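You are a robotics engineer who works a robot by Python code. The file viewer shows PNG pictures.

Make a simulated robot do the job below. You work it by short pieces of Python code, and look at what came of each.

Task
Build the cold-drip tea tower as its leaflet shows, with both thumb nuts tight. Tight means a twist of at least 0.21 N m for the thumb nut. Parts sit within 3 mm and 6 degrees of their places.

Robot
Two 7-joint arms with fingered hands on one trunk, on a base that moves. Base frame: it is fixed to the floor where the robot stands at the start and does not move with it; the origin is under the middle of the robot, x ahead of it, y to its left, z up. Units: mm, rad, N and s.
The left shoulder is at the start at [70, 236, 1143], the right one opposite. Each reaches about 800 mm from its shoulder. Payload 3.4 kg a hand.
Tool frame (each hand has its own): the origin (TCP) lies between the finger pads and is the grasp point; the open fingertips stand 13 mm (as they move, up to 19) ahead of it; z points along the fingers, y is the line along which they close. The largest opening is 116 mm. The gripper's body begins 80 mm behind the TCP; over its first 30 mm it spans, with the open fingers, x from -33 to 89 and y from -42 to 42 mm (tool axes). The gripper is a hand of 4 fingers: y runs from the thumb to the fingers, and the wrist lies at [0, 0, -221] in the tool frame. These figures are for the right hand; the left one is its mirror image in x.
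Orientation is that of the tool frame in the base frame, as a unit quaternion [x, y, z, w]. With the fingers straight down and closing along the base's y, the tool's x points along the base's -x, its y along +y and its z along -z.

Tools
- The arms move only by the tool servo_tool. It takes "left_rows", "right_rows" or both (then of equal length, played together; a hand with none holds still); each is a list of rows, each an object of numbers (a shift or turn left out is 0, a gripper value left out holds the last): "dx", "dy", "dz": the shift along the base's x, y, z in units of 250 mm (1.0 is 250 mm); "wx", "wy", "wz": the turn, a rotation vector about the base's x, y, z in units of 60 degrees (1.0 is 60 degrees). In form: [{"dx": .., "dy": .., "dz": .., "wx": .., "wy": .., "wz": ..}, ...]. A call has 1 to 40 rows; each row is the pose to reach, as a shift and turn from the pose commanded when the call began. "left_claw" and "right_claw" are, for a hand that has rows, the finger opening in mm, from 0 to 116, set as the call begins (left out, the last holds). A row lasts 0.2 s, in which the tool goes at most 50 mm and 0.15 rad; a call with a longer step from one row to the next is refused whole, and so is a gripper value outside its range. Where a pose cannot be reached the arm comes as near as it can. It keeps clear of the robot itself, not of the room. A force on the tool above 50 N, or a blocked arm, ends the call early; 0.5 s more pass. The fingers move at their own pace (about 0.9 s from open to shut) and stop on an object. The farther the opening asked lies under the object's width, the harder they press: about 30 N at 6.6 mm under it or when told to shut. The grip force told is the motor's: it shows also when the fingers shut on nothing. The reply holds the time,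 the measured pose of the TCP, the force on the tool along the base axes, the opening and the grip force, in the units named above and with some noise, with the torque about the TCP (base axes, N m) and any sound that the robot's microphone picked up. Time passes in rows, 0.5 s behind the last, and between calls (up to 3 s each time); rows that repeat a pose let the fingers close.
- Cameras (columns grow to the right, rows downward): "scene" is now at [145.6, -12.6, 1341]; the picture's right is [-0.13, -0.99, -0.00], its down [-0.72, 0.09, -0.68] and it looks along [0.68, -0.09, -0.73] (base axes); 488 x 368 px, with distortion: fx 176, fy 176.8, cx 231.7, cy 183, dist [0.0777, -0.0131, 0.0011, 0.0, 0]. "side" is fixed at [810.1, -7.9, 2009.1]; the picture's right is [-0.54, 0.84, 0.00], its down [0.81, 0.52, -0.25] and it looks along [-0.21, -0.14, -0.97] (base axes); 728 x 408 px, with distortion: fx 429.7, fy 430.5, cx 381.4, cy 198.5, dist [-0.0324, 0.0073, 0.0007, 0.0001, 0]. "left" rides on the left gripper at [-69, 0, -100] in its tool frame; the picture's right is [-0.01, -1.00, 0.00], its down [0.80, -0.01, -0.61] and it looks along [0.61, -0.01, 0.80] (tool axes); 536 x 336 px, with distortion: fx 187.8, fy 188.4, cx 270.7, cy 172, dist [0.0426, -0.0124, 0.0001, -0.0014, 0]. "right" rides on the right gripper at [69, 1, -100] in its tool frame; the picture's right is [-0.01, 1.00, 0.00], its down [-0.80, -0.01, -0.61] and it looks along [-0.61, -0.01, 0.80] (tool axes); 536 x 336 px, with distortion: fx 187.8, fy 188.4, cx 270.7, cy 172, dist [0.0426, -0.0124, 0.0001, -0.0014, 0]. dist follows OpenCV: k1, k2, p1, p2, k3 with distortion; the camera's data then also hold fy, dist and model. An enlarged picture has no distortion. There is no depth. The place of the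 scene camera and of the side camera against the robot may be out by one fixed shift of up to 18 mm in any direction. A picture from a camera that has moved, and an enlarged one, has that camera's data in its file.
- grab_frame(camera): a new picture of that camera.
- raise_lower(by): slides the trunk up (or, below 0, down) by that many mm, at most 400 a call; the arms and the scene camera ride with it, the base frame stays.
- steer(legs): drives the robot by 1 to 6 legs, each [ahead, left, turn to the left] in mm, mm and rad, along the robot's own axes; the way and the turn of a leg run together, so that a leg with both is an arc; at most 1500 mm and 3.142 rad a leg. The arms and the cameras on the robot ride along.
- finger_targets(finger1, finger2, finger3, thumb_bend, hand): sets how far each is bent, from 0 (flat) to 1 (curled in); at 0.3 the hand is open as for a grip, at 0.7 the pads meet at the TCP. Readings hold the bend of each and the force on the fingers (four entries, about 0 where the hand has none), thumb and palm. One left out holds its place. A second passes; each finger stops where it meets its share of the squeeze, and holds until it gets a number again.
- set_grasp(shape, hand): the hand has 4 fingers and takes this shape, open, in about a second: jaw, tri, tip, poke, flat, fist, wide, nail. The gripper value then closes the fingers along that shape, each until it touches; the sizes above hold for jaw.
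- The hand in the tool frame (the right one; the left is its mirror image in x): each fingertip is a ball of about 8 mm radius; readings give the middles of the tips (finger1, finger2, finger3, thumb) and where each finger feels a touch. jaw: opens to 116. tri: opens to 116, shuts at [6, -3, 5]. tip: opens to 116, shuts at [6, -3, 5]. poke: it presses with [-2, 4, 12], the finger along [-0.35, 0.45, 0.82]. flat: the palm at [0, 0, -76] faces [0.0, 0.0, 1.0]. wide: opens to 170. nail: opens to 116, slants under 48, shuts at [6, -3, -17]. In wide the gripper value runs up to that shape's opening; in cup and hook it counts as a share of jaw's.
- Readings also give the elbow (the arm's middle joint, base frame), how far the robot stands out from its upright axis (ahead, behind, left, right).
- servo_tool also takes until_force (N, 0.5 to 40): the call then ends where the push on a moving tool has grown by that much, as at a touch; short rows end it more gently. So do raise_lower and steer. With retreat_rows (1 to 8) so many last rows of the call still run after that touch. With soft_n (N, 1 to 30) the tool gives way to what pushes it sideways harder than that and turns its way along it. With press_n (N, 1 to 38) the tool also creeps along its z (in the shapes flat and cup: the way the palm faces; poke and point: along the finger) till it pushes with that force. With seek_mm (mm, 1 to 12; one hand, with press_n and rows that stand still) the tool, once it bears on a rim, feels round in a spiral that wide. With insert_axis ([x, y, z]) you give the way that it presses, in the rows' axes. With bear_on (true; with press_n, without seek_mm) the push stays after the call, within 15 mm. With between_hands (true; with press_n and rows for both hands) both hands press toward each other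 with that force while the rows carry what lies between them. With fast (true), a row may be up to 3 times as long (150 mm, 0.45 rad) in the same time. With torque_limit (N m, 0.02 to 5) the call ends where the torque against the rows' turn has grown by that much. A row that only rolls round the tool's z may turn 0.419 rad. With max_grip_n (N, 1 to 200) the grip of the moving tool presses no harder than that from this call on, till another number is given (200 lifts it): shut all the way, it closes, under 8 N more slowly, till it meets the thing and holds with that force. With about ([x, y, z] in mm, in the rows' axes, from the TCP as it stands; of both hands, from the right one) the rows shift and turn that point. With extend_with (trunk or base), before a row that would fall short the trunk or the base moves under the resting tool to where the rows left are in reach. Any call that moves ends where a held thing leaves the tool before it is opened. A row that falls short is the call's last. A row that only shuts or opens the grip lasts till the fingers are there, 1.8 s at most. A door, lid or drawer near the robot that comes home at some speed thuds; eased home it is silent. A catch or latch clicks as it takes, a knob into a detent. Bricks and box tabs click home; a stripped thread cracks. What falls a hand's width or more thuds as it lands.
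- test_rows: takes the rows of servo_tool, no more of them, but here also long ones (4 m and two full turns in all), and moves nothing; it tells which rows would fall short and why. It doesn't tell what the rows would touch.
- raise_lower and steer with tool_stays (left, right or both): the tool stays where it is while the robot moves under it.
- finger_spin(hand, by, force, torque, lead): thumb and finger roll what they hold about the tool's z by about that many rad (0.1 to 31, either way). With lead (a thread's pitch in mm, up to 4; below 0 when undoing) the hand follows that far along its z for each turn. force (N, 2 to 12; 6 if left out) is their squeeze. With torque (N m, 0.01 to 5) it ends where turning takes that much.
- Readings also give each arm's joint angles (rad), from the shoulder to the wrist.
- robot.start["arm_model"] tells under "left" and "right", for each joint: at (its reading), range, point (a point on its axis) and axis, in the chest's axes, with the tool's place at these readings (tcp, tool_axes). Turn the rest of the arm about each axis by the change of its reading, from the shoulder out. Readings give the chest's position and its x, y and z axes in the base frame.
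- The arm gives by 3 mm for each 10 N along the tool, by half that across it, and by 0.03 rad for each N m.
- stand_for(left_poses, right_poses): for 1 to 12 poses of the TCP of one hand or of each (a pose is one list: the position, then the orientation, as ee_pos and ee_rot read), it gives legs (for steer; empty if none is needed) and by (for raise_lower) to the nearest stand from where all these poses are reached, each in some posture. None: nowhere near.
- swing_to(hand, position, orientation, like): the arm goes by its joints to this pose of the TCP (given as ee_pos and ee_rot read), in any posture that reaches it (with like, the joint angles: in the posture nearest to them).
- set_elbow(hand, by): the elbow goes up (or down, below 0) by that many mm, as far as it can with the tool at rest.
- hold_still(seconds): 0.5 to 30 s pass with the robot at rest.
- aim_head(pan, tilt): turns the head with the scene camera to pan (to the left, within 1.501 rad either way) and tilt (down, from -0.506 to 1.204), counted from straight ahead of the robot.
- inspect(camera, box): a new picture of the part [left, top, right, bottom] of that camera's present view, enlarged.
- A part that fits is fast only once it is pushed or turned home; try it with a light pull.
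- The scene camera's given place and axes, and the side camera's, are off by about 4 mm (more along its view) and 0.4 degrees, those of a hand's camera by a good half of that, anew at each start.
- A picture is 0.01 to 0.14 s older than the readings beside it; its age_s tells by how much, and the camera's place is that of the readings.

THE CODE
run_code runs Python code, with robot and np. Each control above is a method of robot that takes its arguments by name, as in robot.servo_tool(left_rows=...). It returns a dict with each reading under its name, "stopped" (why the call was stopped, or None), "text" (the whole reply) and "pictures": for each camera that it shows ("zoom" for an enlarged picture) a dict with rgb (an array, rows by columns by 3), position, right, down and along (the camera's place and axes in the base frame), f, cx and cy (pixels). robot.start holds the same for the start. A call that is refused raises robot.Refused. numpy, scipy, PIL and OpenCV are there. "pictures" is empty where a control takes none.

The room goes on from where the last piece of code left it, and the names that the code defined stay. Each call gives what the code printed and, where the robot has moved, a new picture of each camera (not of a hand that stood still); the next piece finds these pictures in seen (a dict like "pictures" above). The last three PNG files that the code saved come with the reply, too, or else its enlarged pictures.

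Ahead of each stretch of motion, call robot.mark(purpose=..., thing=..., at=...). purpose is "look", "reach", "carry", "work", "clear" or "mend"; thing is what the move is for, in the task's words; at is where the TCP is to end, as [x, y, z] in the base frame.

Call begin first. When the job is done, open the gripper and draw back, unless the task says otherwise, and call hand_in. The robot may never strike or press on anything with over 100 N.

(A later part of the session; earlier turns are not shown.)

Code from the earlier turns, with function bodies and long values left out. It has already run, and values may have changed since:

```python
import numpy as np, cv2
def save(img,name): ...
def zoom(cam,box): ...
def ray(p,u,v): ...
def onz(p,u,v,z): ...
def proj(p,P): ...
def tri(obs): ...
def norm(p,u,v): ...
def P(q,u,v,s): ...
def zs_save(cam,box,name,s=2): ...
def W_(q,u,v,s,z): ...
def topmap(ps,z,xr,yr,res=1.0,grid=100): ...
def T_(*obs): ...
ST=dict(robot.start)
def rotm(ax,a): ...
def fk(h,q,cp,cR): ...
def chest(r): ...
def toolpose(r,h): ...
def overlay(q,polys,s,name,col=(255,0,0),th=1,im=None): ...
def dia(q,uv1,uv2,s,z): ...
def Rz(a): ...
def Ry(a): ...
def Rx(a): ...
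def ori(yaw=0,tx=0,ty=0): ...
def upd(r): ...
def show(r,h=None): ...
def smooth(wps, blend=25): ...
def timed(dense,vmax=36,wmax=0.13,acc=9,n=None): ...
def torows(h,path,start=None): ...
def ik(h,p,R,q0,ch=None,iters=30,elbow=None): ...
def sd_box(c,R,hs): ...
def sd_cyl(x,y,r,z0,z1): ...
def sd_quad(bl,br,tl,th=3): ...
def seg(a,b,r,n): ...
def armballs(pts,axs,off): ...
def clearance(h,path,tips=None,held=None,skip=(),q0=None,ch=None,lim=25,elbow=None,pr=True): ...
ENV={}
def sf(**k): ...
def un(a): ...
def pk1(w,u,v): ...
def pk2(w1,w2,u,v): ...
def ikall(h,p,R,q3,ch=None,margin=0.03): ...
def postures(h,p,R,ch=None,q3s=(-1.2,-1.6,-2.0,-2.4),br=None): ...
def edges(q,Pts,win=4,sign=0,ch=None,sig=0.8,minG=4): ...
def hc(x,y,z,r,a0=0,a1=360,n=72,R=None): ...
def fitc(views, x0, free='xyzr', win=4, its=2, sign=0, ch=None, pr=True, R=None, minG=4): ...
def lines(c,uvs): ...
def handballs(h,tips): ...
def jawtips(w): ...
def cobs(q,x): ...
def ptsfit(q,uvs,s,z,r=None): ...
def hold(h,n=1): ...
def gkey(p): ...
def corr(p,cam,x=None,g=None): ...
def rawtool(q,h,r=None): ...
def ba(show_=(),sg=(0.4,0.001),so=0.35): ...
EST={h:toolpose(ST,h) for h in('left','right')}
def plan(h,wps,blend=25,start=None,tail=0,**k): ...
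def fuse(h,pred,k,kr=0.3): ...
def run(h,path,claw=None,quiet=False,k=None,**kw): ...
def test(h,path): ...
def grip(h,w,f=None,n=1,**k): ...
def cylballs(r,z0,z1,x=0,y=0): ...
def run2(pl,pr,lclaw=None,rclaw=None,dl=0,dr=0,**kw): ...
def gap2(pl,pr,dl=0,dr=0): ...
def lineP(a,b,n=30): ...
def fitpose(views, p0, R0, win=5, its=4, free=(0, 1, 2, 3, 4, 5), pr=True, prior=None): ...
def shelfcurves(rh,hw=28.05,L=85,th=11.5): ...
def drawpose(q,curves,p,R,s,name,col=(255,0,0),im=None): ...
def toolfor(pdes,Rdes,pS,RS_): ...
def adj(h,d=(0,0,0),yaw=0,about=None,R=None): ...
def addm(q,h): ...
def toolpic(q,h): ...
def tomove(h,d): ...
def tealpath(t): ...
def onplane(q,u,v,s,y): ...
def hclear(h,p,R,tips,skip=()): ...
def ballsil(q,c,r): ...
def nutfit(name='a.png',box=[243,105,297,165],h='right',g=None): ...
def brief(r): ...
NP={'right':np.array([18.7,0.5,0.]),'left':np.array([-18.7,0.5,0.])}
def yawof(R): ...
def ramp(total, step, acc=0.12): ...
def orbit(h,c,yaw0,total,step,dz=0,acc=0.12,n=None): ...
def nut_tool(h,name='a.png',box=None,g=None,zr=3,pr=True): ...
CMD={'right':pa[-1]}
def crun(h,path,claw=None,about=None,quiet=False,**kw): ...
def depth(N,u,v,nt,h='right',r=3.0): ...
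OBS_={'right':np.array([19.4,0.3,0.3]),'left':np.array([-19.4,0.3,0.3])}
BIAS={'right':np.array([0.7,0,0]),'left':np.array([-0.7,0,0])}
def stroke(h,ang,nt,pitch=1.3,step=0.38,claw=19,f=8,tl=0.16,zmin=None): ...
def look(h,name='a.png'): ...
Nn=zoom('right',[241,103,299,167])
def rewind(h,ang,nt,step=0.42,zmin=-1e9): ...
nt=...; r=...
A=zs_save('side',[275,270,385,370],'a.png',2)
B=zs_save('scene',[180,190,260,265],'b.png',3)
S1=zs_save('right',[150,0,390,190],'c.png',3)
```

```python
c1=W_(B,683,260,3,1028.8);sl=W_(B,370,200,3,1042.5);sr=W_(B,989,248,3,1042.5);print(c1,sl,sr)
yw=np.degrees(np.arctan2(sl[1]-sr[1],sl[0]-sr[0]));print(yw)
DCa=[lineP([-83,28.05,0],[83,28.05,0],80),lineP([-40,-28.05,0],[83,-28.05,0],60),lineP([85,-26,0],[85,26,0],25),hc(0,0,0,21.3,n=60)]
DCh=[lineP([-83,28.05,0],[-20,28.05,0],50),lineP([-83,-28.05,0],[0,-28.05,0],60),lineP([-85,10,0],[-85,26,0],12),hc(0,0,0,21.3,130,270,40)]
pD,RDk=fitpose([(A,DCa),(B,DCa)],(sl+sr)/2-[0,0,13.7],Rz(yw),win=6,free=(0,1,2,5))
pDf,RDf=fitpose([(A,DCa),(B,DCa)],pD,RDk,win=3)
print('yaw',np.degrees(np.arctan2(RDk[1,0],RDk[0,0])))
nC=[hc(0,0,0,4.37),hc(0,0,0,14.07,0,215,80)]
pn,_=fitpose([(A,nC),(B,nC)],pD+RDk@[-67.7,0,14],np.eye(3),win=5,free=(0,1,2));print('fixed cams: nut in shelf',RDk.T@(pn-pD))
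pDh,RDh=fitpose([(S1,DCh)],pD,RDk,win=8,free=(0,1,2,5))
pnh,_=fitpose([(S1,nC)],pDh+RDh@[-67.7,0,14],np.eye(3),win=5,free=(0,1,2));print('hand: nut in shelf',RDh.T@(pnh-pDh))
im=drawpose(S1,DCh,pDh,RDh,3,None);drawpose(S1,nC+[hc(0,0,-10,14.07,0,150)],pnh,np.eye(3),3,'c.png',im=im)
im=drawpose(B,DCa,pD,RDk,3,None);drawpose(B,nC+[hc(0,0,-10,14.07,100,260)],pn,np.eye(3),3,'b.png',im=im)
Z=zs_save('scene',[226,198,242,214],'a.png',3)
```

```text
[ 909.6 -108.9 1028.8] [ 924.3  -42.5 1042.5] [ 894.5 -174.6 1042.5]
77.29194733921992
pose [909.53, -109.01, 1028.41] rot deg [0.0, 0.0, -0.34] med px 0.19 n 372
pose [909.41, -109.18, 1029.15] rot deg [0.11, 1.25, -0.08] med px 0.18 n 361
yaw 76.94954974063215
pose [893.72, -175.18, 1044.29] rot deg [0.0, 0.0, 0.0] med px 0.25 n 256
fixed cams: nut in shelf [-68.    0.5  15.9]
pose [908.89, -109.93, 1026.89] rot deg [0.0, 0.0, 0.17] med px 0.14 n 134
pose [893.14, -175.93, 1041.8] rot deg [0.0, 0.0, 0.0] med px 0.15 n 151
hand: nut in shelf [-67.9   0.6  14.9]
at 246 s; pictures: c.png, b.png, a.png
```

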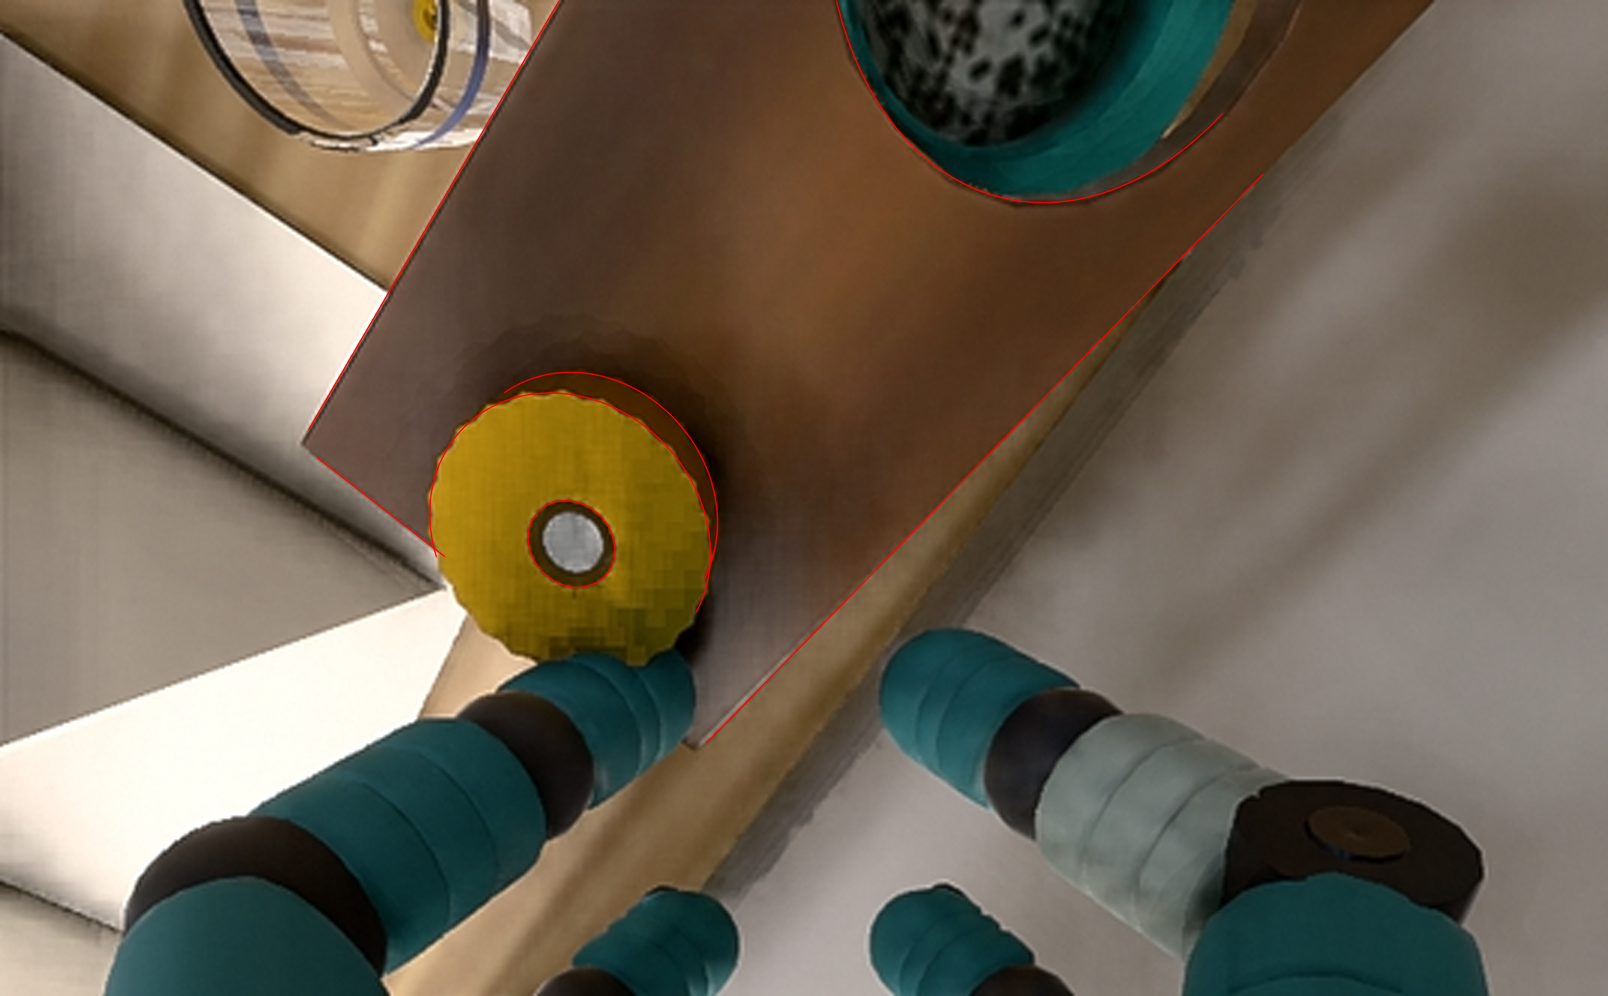

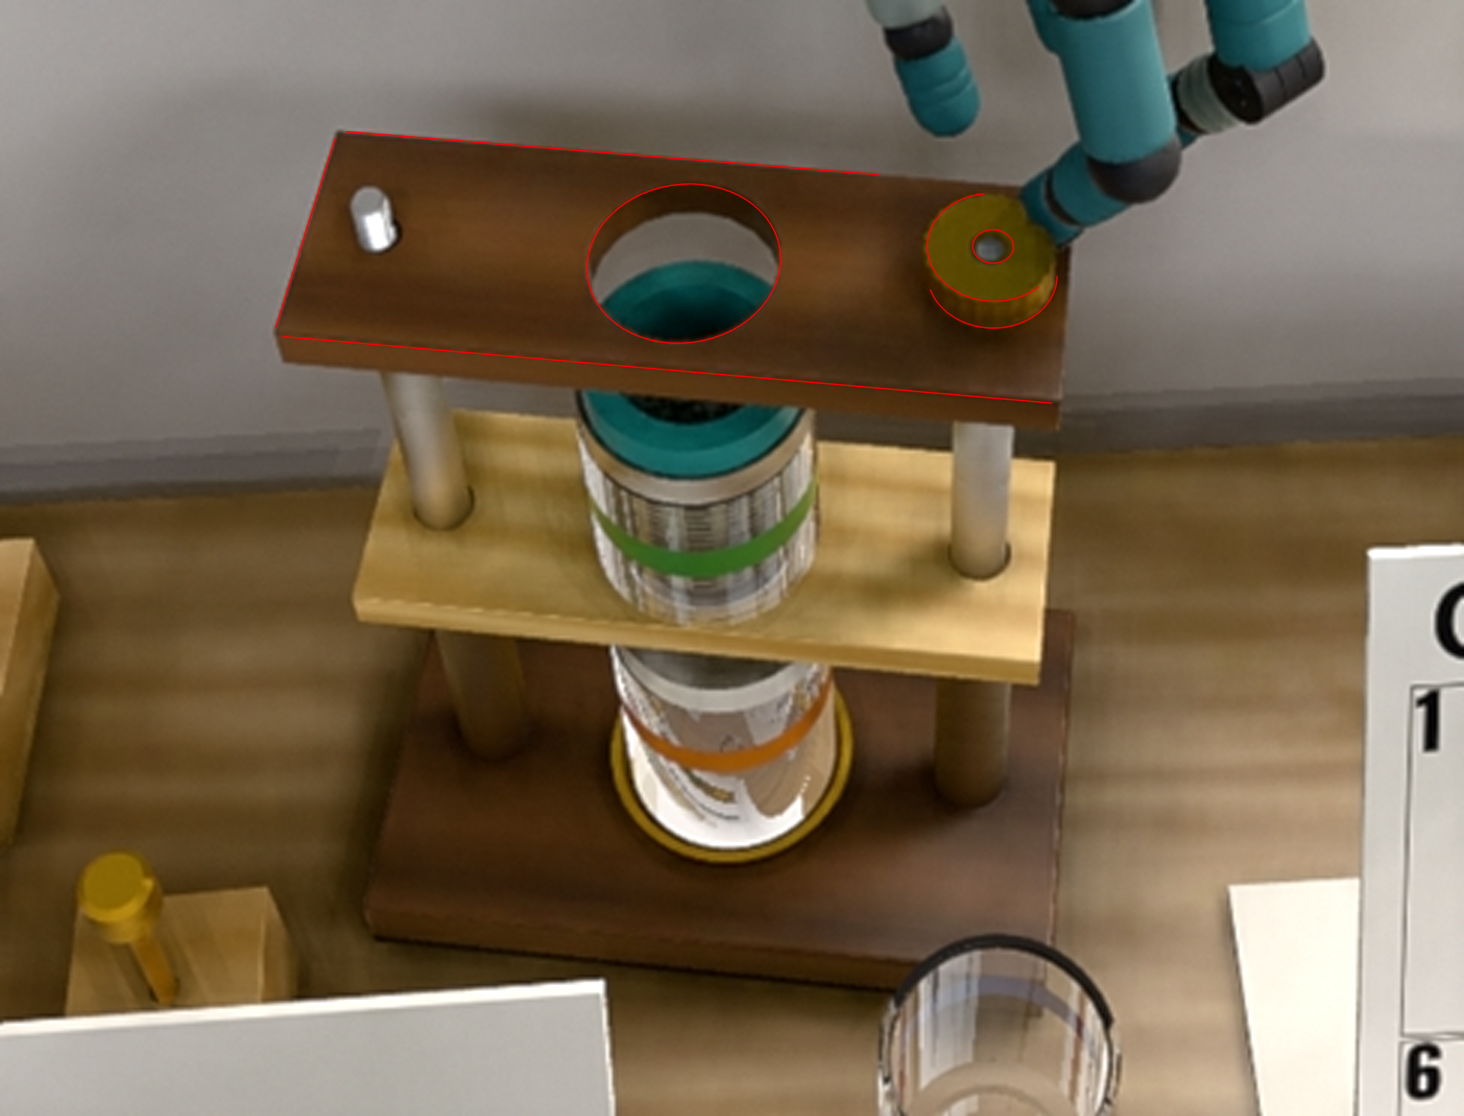

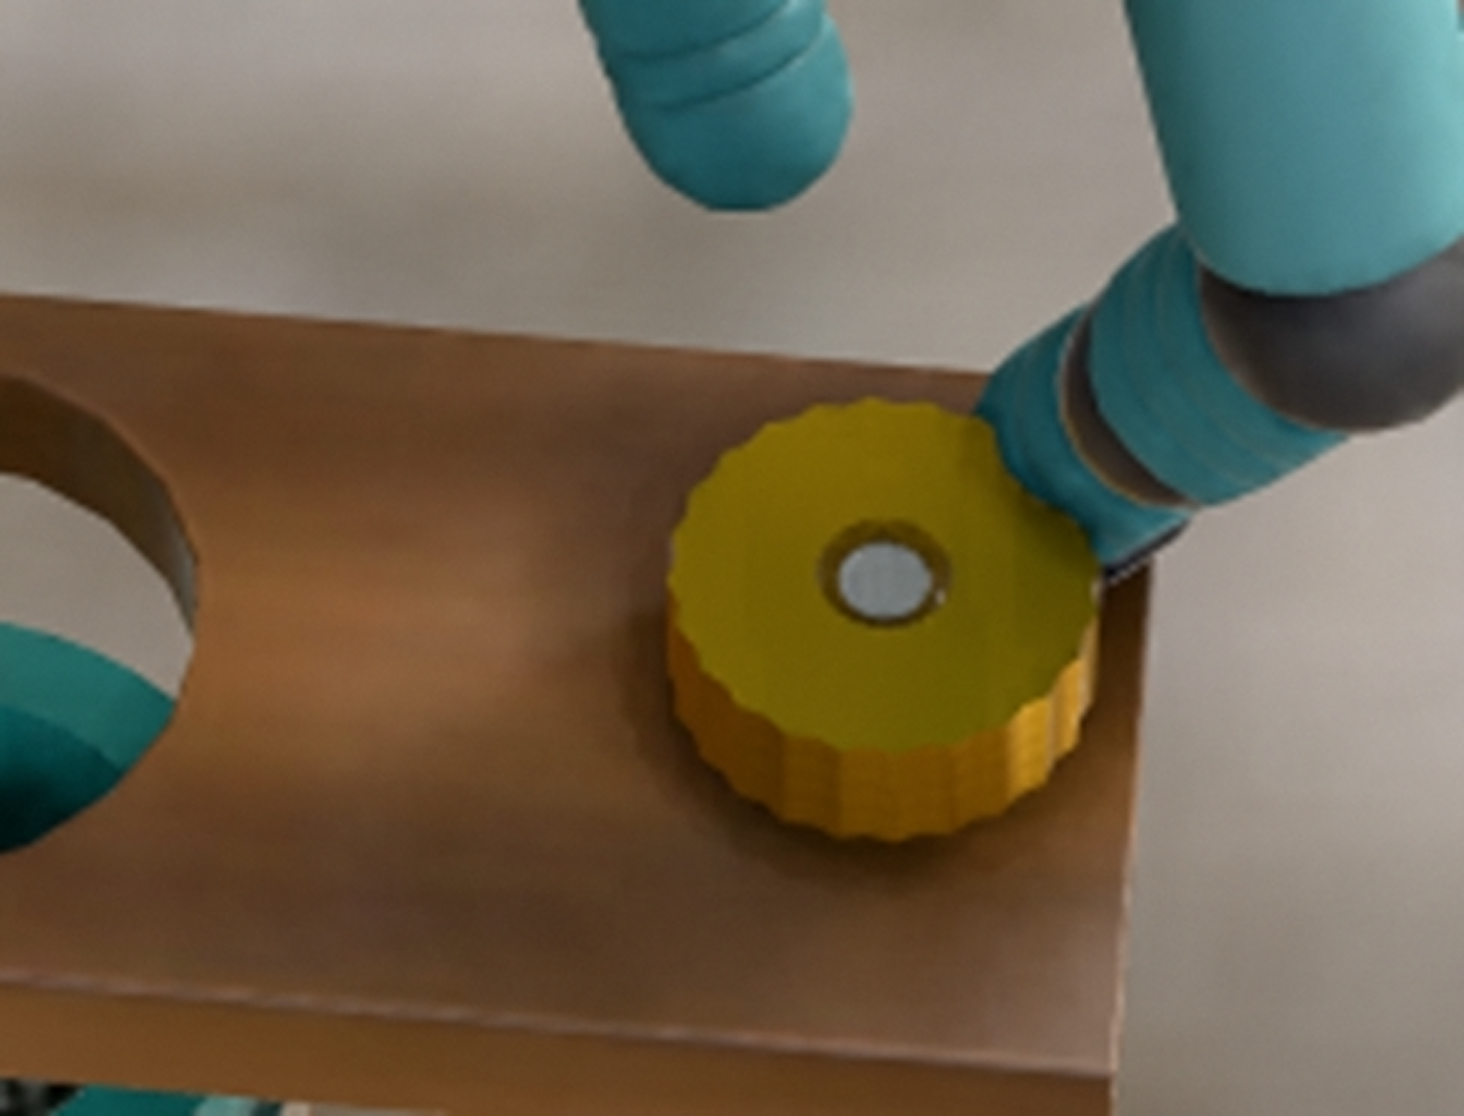

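```python
pm,Rm=toolpose(ST,'right');EST['right']=(pm,Rm);CMD['right']=EST['right']
robot.mark(purpose='mend',thing='thumb nut that slipped from the pinch',at=[935.,-197.,1060.])
pa=[(pm+Rm@[-2,0,0],Rm),(pm+Rm@[-4,0,-1],Rm),(pm+Rm@[-5,0,-8],Rm),(pm+Rm@[-5,0,-15],Rm),(pm+Rm@[-5,0,-18],Rm)]
r=crun('right',pa)
A=zs_save('side',[275,270,385,370],'a.png',2)
B=zs_save('scene',[180,190,260,265],'b.png',3)
S1=zs_save('right',[150,0,390,190],'c.png',3)
pD,RDk=fitpose([(A,DCa),(B,DCa)],pD,RDk,win=6,free=(0,1,2,5))
pn,_=fitpose([(A,nC),(B,nC)],pD+RDk@[-67.7,0,15],np.eye(3),win=5,free=(0,1,2));print('fixed cams: nut in shelf',RDk.T@(pn-pD))
tp=toolpic(S1,'right');p,R=toolpose(ST,'right')
pt,_=fitpose([(tp,nC)],R.T@(pn-p-[0,0,1.5]),R.T,win=8,free=(0,1,2));drawpose(tp,nC,pt,R.T,3,'c.png')
print('nut top, cmd frame',CMD['right'][0]+CMD['right'][1]@pt,'read frame',p+R@pt)
```

```text
t 247.2 stopped None | yaw -58.8 cmd -59.2 pos-cmd [-2.4  0.6  1.3] z 1061.7 F [ 0.  -1.4  0.6] Ftool [-1.2 -0.7 -0.6] Tz 0.010 Tstud -0.003 ff [0.0, 0.0, 0.0, 0.1, 0.0, 0.0] w 19.5 q7 0.41
pose [909.37, -109.72, 1028.49] rot deg [0.0, 0.0, 0.03] med px 0.33 n 413
pose [893.77, -175.28, 1043.68] rot deg [0.0, 0.0, 0.0] med px 0.20 n 248
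fixed cams: nut in shelf [-67.4   0.4  15.2]
pose [39.57, -22.78, 18.6] rot deg [0.0, 0.0, 0.0] med px 0.16 n 151
nut top, cmd frame [ 895.8 -175.6 1041.7] read frame [ 893.3 -175.3 1043. ]
at 247 s; pictures: scene, right, side, a.png, b.png, c.png
```

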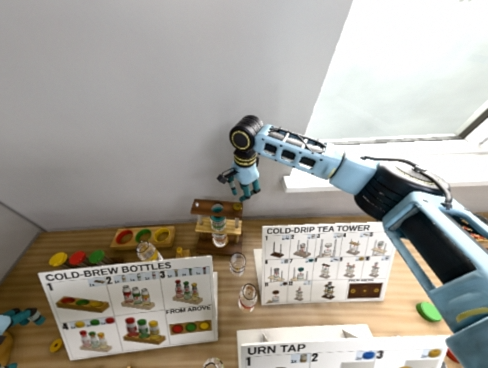

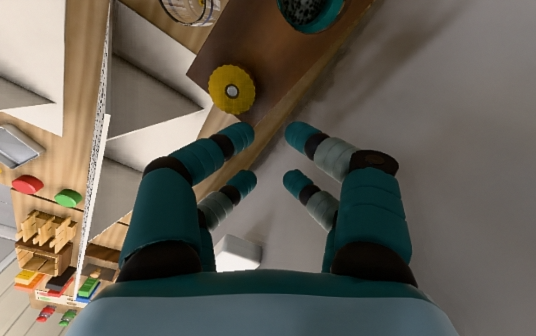

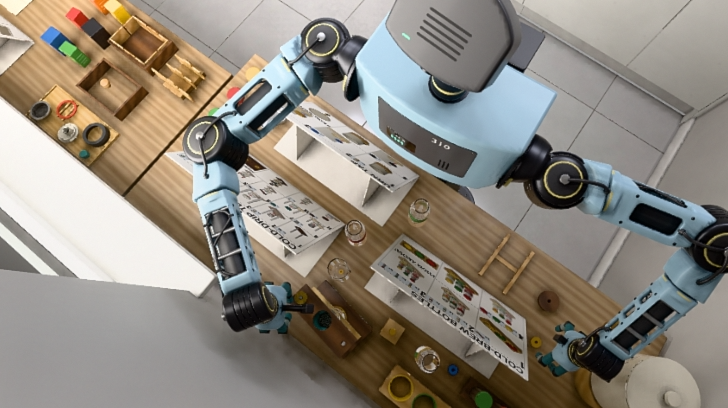

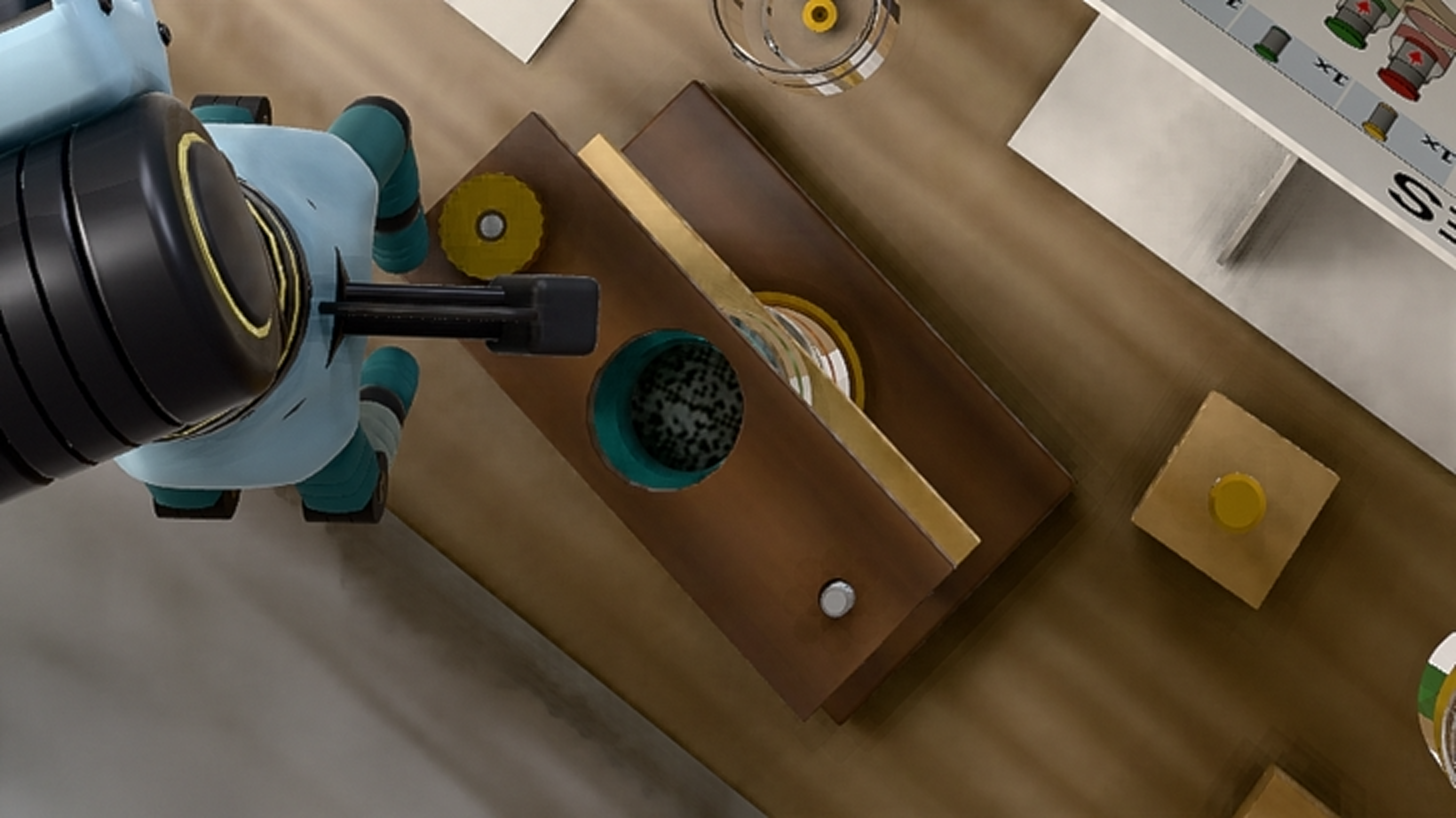

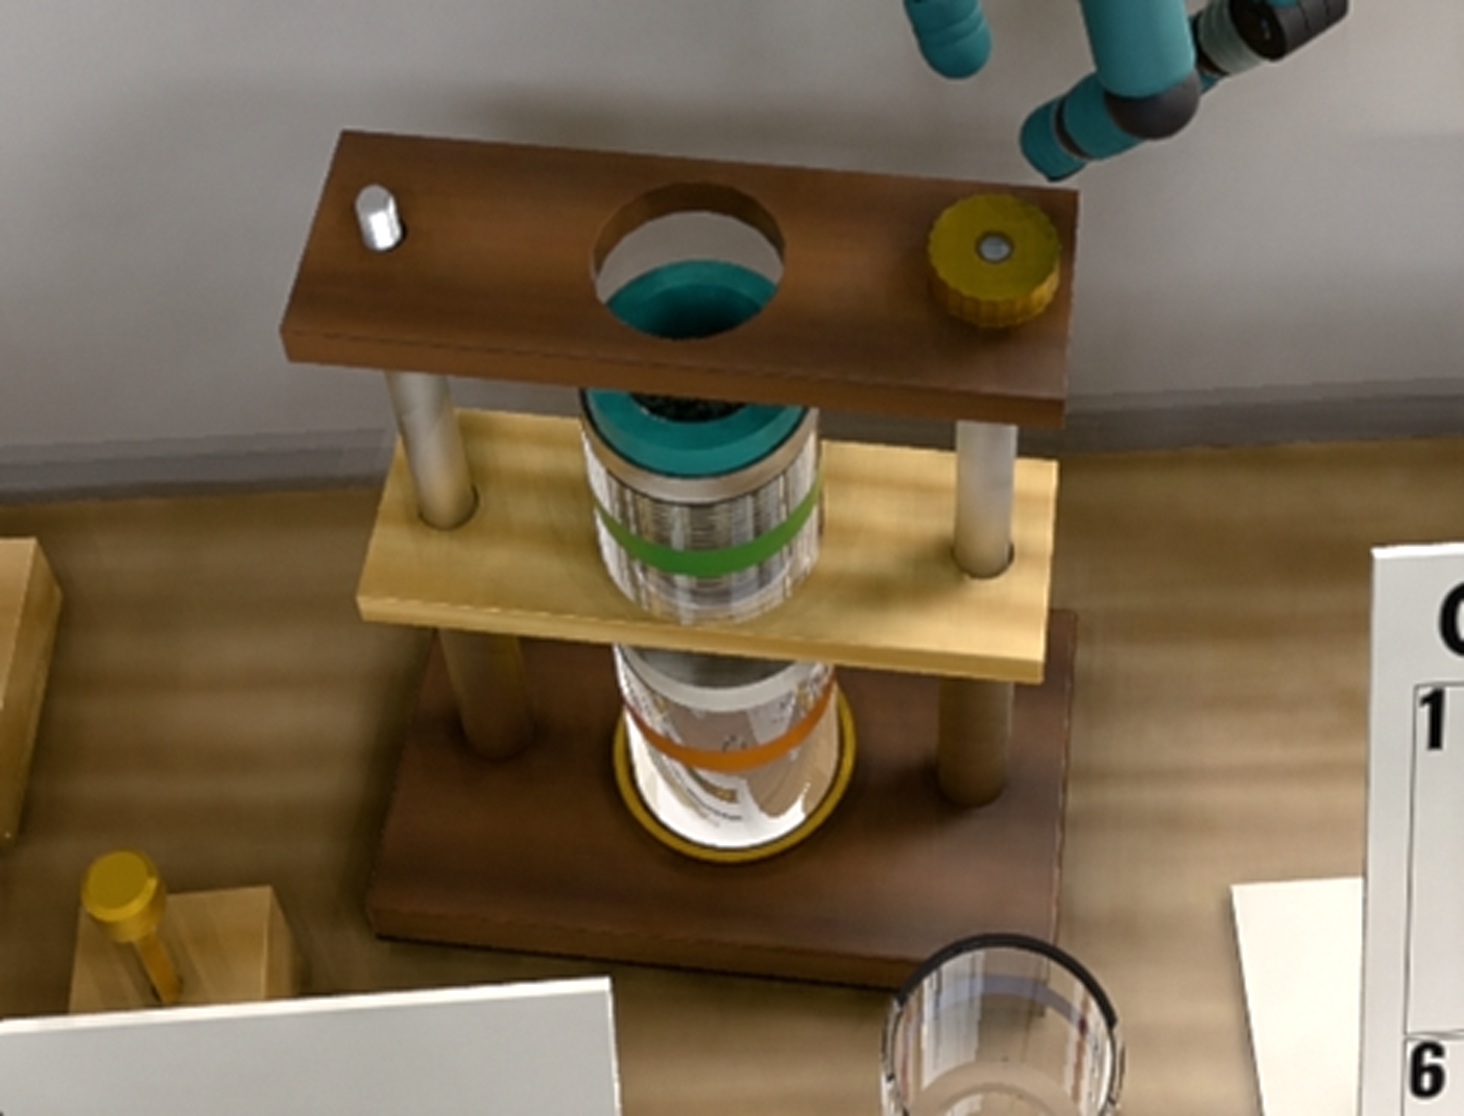

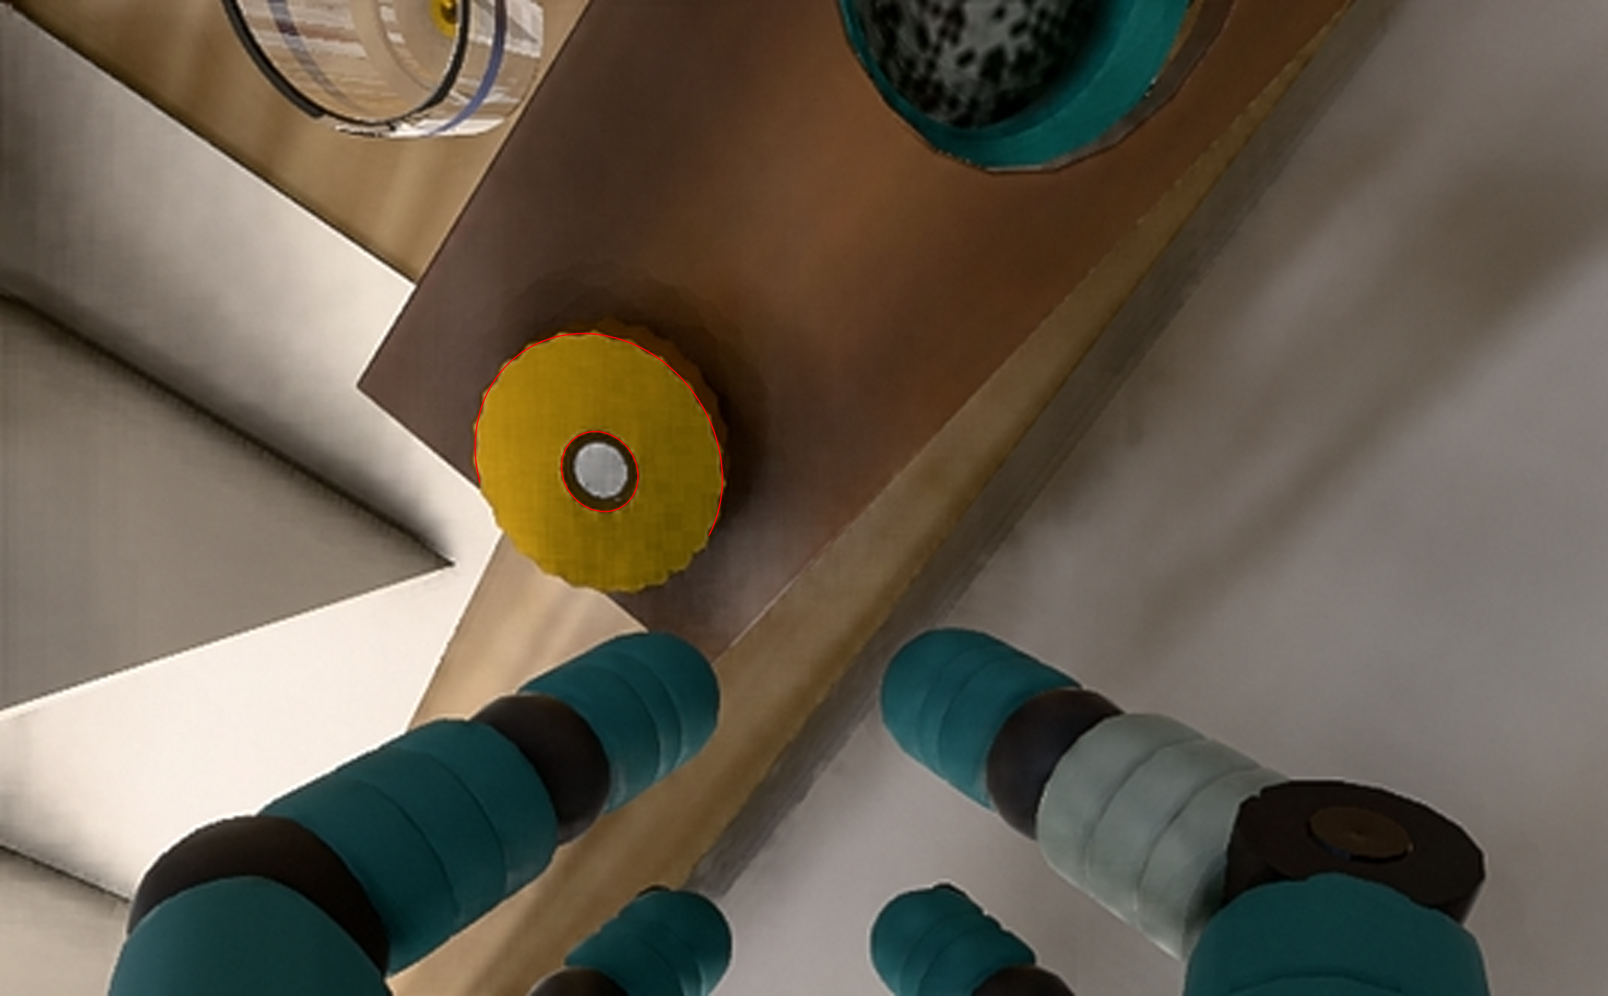

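```python
def setenv(pD,RDk):
    ENV['dark']=sd_box(pD-[0,0,5.8],RDk,[85,28,5.8]);ENV['light']=sd_box([pD[0],pD[1],908.7],RDk,[85,28,5.8])
    ENV['base']=sd_box([pD[0],pD[1],774],RDk,[95,62,10])
    ENV['green']=sd_cyl(pD[0],pD[1],28.5,914,992);ENV['carafe']=sd_cyl(pD[0],pD[1],30,780,880)
    for n,s in(('postR',-1),('postL',1)):
        c=pD+RDk@[s*68,0,0];ENV[n]=sd_cyl(c[0],c[1],7,780,1042.5)
setenv(pD,RDk)
p,R=CMD['right'];cN=p+R@pt;Rl=ori(yawof(R))
TH=np.array([18.7,-43,0]);tgt=cN+Rl@[-11,0,0]-Rl@TH
top=cN[2]
pa=[(p,R)]+plan('right',[(np.r_[tgt[:2],top+17],Rl,3),(np.r_[tgt[:2],top+8],Rl)],start=CMD['right'],vmax=7,acc=5)
Q,_=clearance('right',pa,tips=jawtips(70),skip=('postR',))
robot.mark(purpose='work',thing='thumb nut on the right stud: run it down with a fingertip',at=[float(tgt[0]),float(tgt[1]),1049.])
r=crun('right',pa,claw=70,until_force=2)
print(r['right_fingertips'],r.get('right_touch'))
def nut_any(h,g,name='a.png',box=None):
    p,R=toolpose(ST,h);tp0=toolpic(seen[h] if False else zoom(h,[0,0,536,336]),h) if box is None else None
    return None
S1=zs_save('right',[160,70,260,170],'a.png',3)
B=zs_save('scene',[220,190,250,218],'b.png',3)
```

```text
rows 7 ik err 0.0 q end [1.37, 0.32, -1.39, 1.25, 1.35, -1.63, 0.38] elbow [ 740.2 -402.  1260.8]
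   [(7.9, 'fingers', 'dark', 6), (15.0, 'fingers', 'wall', 6)]
t 250.1 stopped stopped in row 7 (right hand): the force on the tool changed by as much as was asked; the commanded pose now lies on the row's line, as far along as the tool got | yaw -58.9 cmd -59.2 pos-cmd [-0.7 -0.7 -0.4] z 1055.4 F [0.3 0.8 1.1] Ftool [ 0.5  0.7 -1.1] Tz -0.010 Tstud 0.002 ff [0.0, 0.0, 0.0, 0.1, 0.8, 0.0] w 69.6 q7 0.38
[[19.4, 42.6, 6.1], [-19.2, 42.0, 4.0], [-19.2, -43.4, 4.4], [19.0, -42.9, 4.7]] [None, None, None, [20.4, -47.5, 12.5]]
at 250 s; pictures: scene, right, side, a.png, b.png
```

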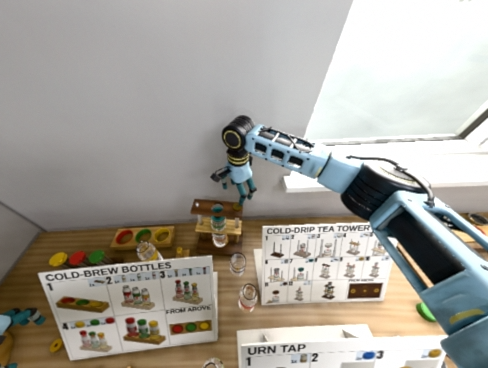

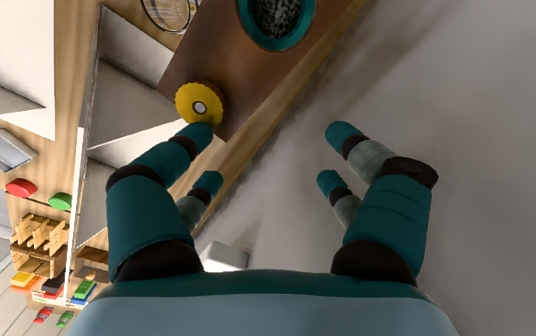

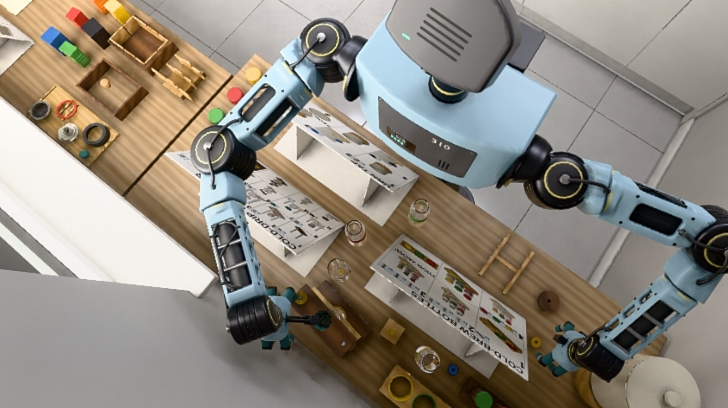

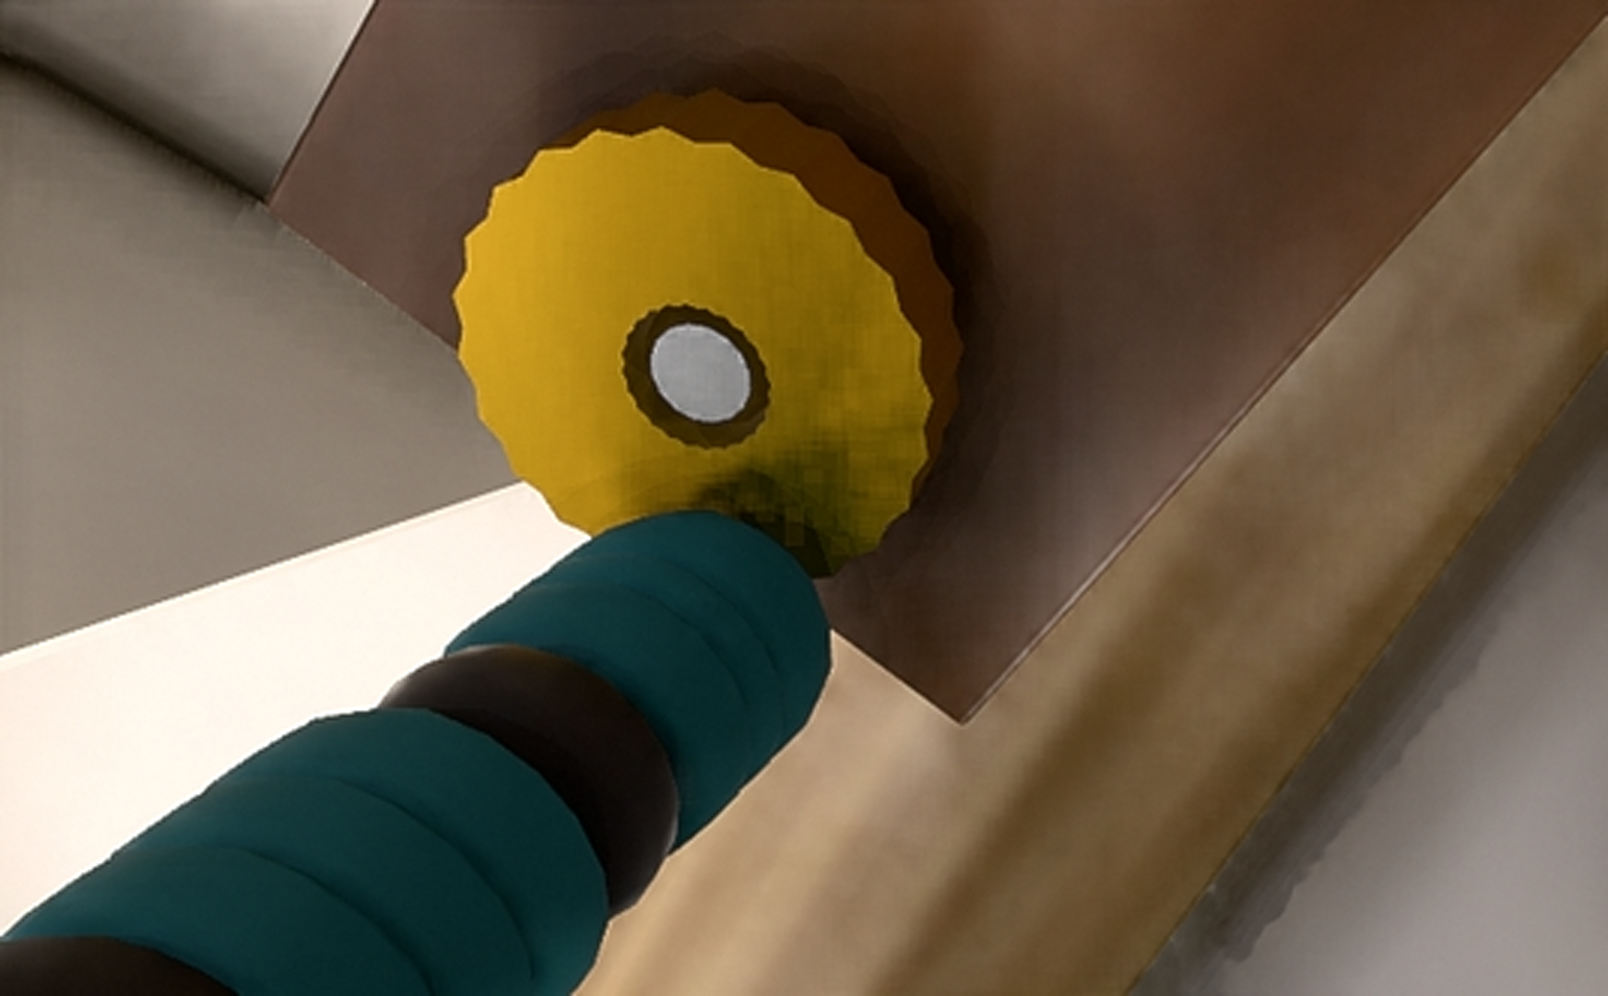

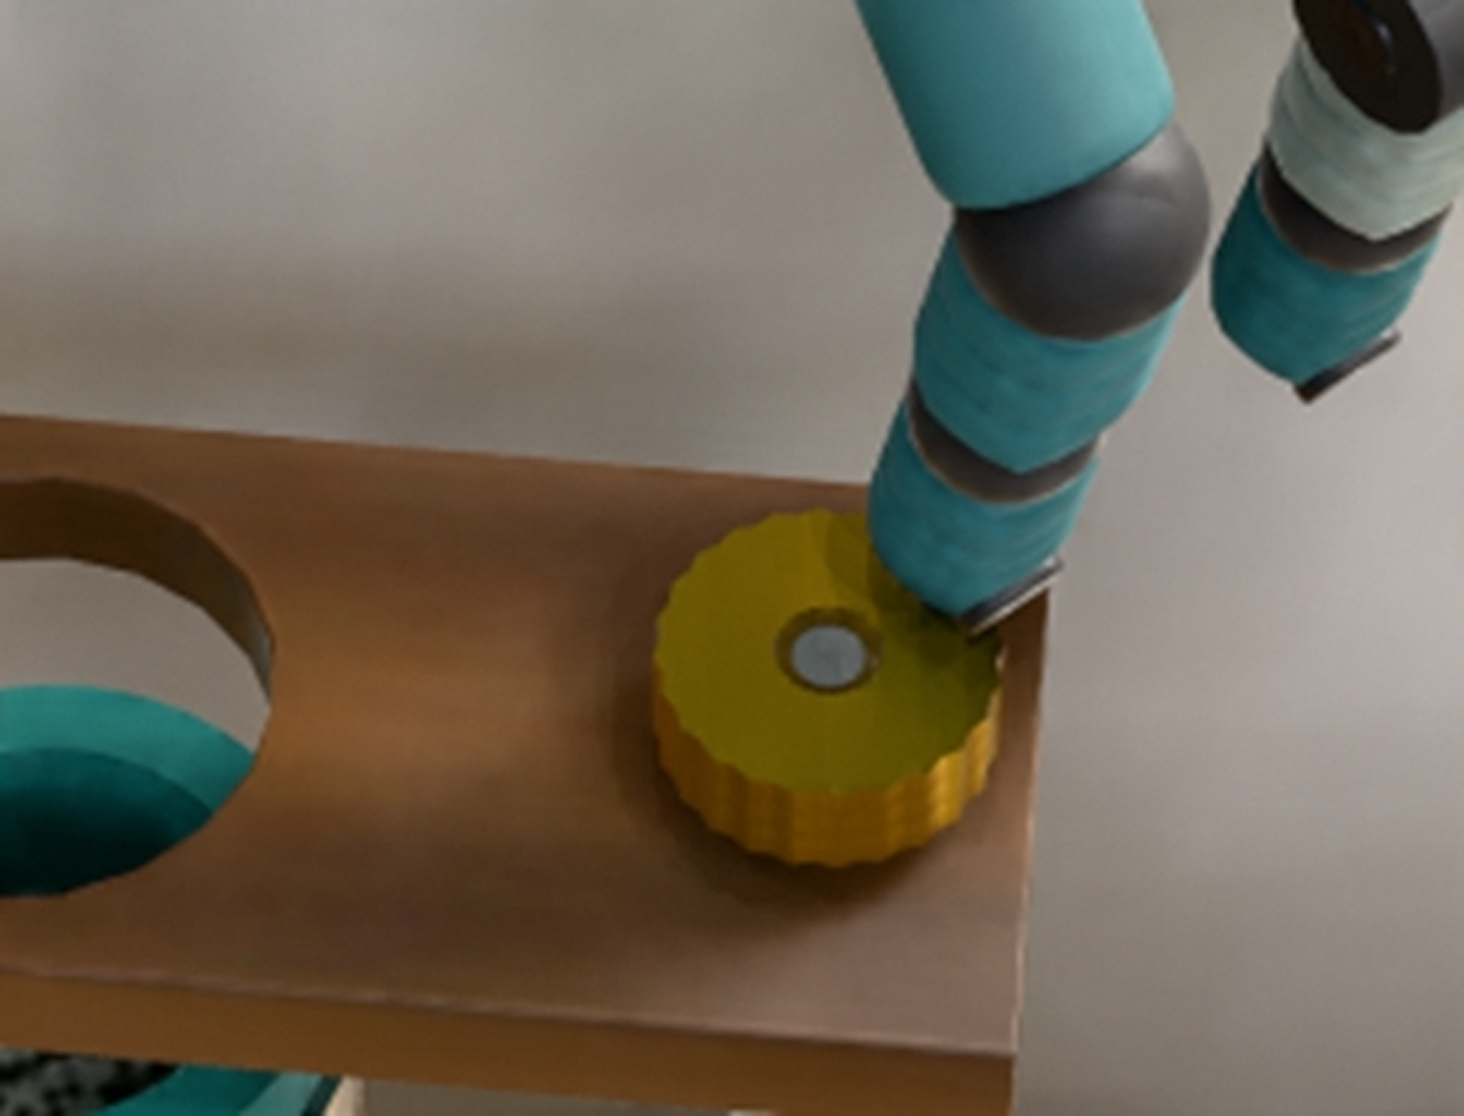

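```python
tp=toolpic(S1,'right');p,R=toolpose(ST,'right')
pt,_=fitpose([(tp,[hc(0,0,0,4.37),hc(0,0,0,14.07,0,215,80)])],[29.7,-43,12.8],R.T,win=12,free=(0,1,2),its=5)
p,R=CMD['right'];cN=p+R@pt;print(cN)
Rc=ori(-20);TH=np.array([18.7,-72,0])
tgt=cN+Rc@[-11.3,0,0]-Rc@TH;tgt[2]=cN[2]+17
pa=plan('right',[(p+[0,0,5],R,3),(tgt,Rc)],start=CMD['right'],vmax=25,wmax=0.14)
tips=[[19,22,5],[-19,22,5],[-19,-22,5],[19,-72,3]]
Q,_=clearance('right',pa,tips=jawtips(70),skip=('postR',))
Q,_=clearance('right',[(tgt+[0,0,-10]+d,Rc) for d in np.array([[0,0,0],[23,0,0],[11,12,0],[11,-12,0]])],tips=tips,skip=('postR',),q0=Q[-1])
```

```text
pose [31.63, -42.86, 12.91] rot deg [0.0, 0.0, 0.0] med px 0.29 n 149
[ 894.6 -174.5 1042.9]
rows 8 ik err 0.0 q end [1.42, 0.12, -1.41, 1.09, 1.38, -1.62, -0.27] elbow [ 748.6 -347.9 1271.6]
   [(15.5, 'fingers', 'wall', 0), (18.1, 'fingers', 'dark', 7), (20.6, 'fingers', 'postL', 7)]
rows 4 ik err 0.0 q end [1.41, 0.13, -1.42, 1.04, 1.37, -1.6, -0.32] elbow [ 748.1 -349.7 1268.5]
   [(2.8, 'stub', 'wall', 1), (8.1, 'fingers', 'dark', 0), (16.5, 'wrist', 'wall', 1), (21.0, 'fingers', 'wall', 1), (21.6, 'palm', 'wall', 1)]
at 250 s; pictures: none, as the robot has not moved
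```

```python
Rc=ori(0)
tgt=cN+Rc@[-11.3,0,0]-Rc@TH;tgt[2]=cN[2]+17
pa=plan('right',[(p+[0,0,5],R,3),(tgt,Rc)],start=CMD['right'],vmax=25,wmax=0.14)
tips=[[19,12,5],[-19,12,5],[-19,-12,5],[19,-72,3]]
Q,_=clearance('right',pa,tips=jawtips(70),skip=('postR',))
Q,_=clearance('right',[(tgt+[0,0,-10]+d,Rc) for d in np.array([[0,0,0],[-23,0,0],[-11,12,0],[-11,-12,0]])],tips=tips,skip=('postR',),q0=Q[-1])
r=crun('right',pa)
r=upd(robot.finger_targets(hand='right',finger1=0.66,finger2=0.66,finger3=0.66,thumb_bend=0.26));print(r['right_fingertips'],r['right_bend'],r['right_shape'])
S1=zs_save('right',[90,60,230,190],'a.png',3)
B=zs_save('scene',[205,175,255,220],'b.png',3)
```

```text
rows 10 ik err 0.0 q end [1.42, 0.13, -1.43, 1.2, 1.39, -1.62, -0.52] elbow [ 748.4 -350.9 1270.8]
   [(13.2, 'fingers', 'postL', 8), (15.9, 'fingers', 'wall', 0), (18.1, 'fingers', 'dark', 9)]
rows 4 ik err 0.0 q end [1.39, 0.2, -1.44, 1.3, 1.38, -1.61, -0.49] elbow [ 746.2 -369.1 1264.2]
   [(8.1, 'fingers', 'dark', 3), (17.0, 'fingers', 'postL', 2)]
t 252.4 stopped None | yaw 0.3 cmd -0.0 pos-cmd [-0.5 -0.2 -1.3] z 1058.6 F [ 0.5 -0.3  0.4] Ftool [-0.5 -0.3 -0.4] Tz -0.010 Tstud -0.016 ff [0.0, 0.1, 0.0, 0.0, 0.0, 0.1] w 70.6 q7 -0.52
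[[18.9, 29.8, 5.5], [-19.0, 30.3, 4.8], [-19.3, -29.5, 5.0], [18.5, -59.5, 5.1]] [0.55, 0.55, 0.55, 0.34] fingers
at 254 s; pictures: scene, right, side, a.png, b.png
```

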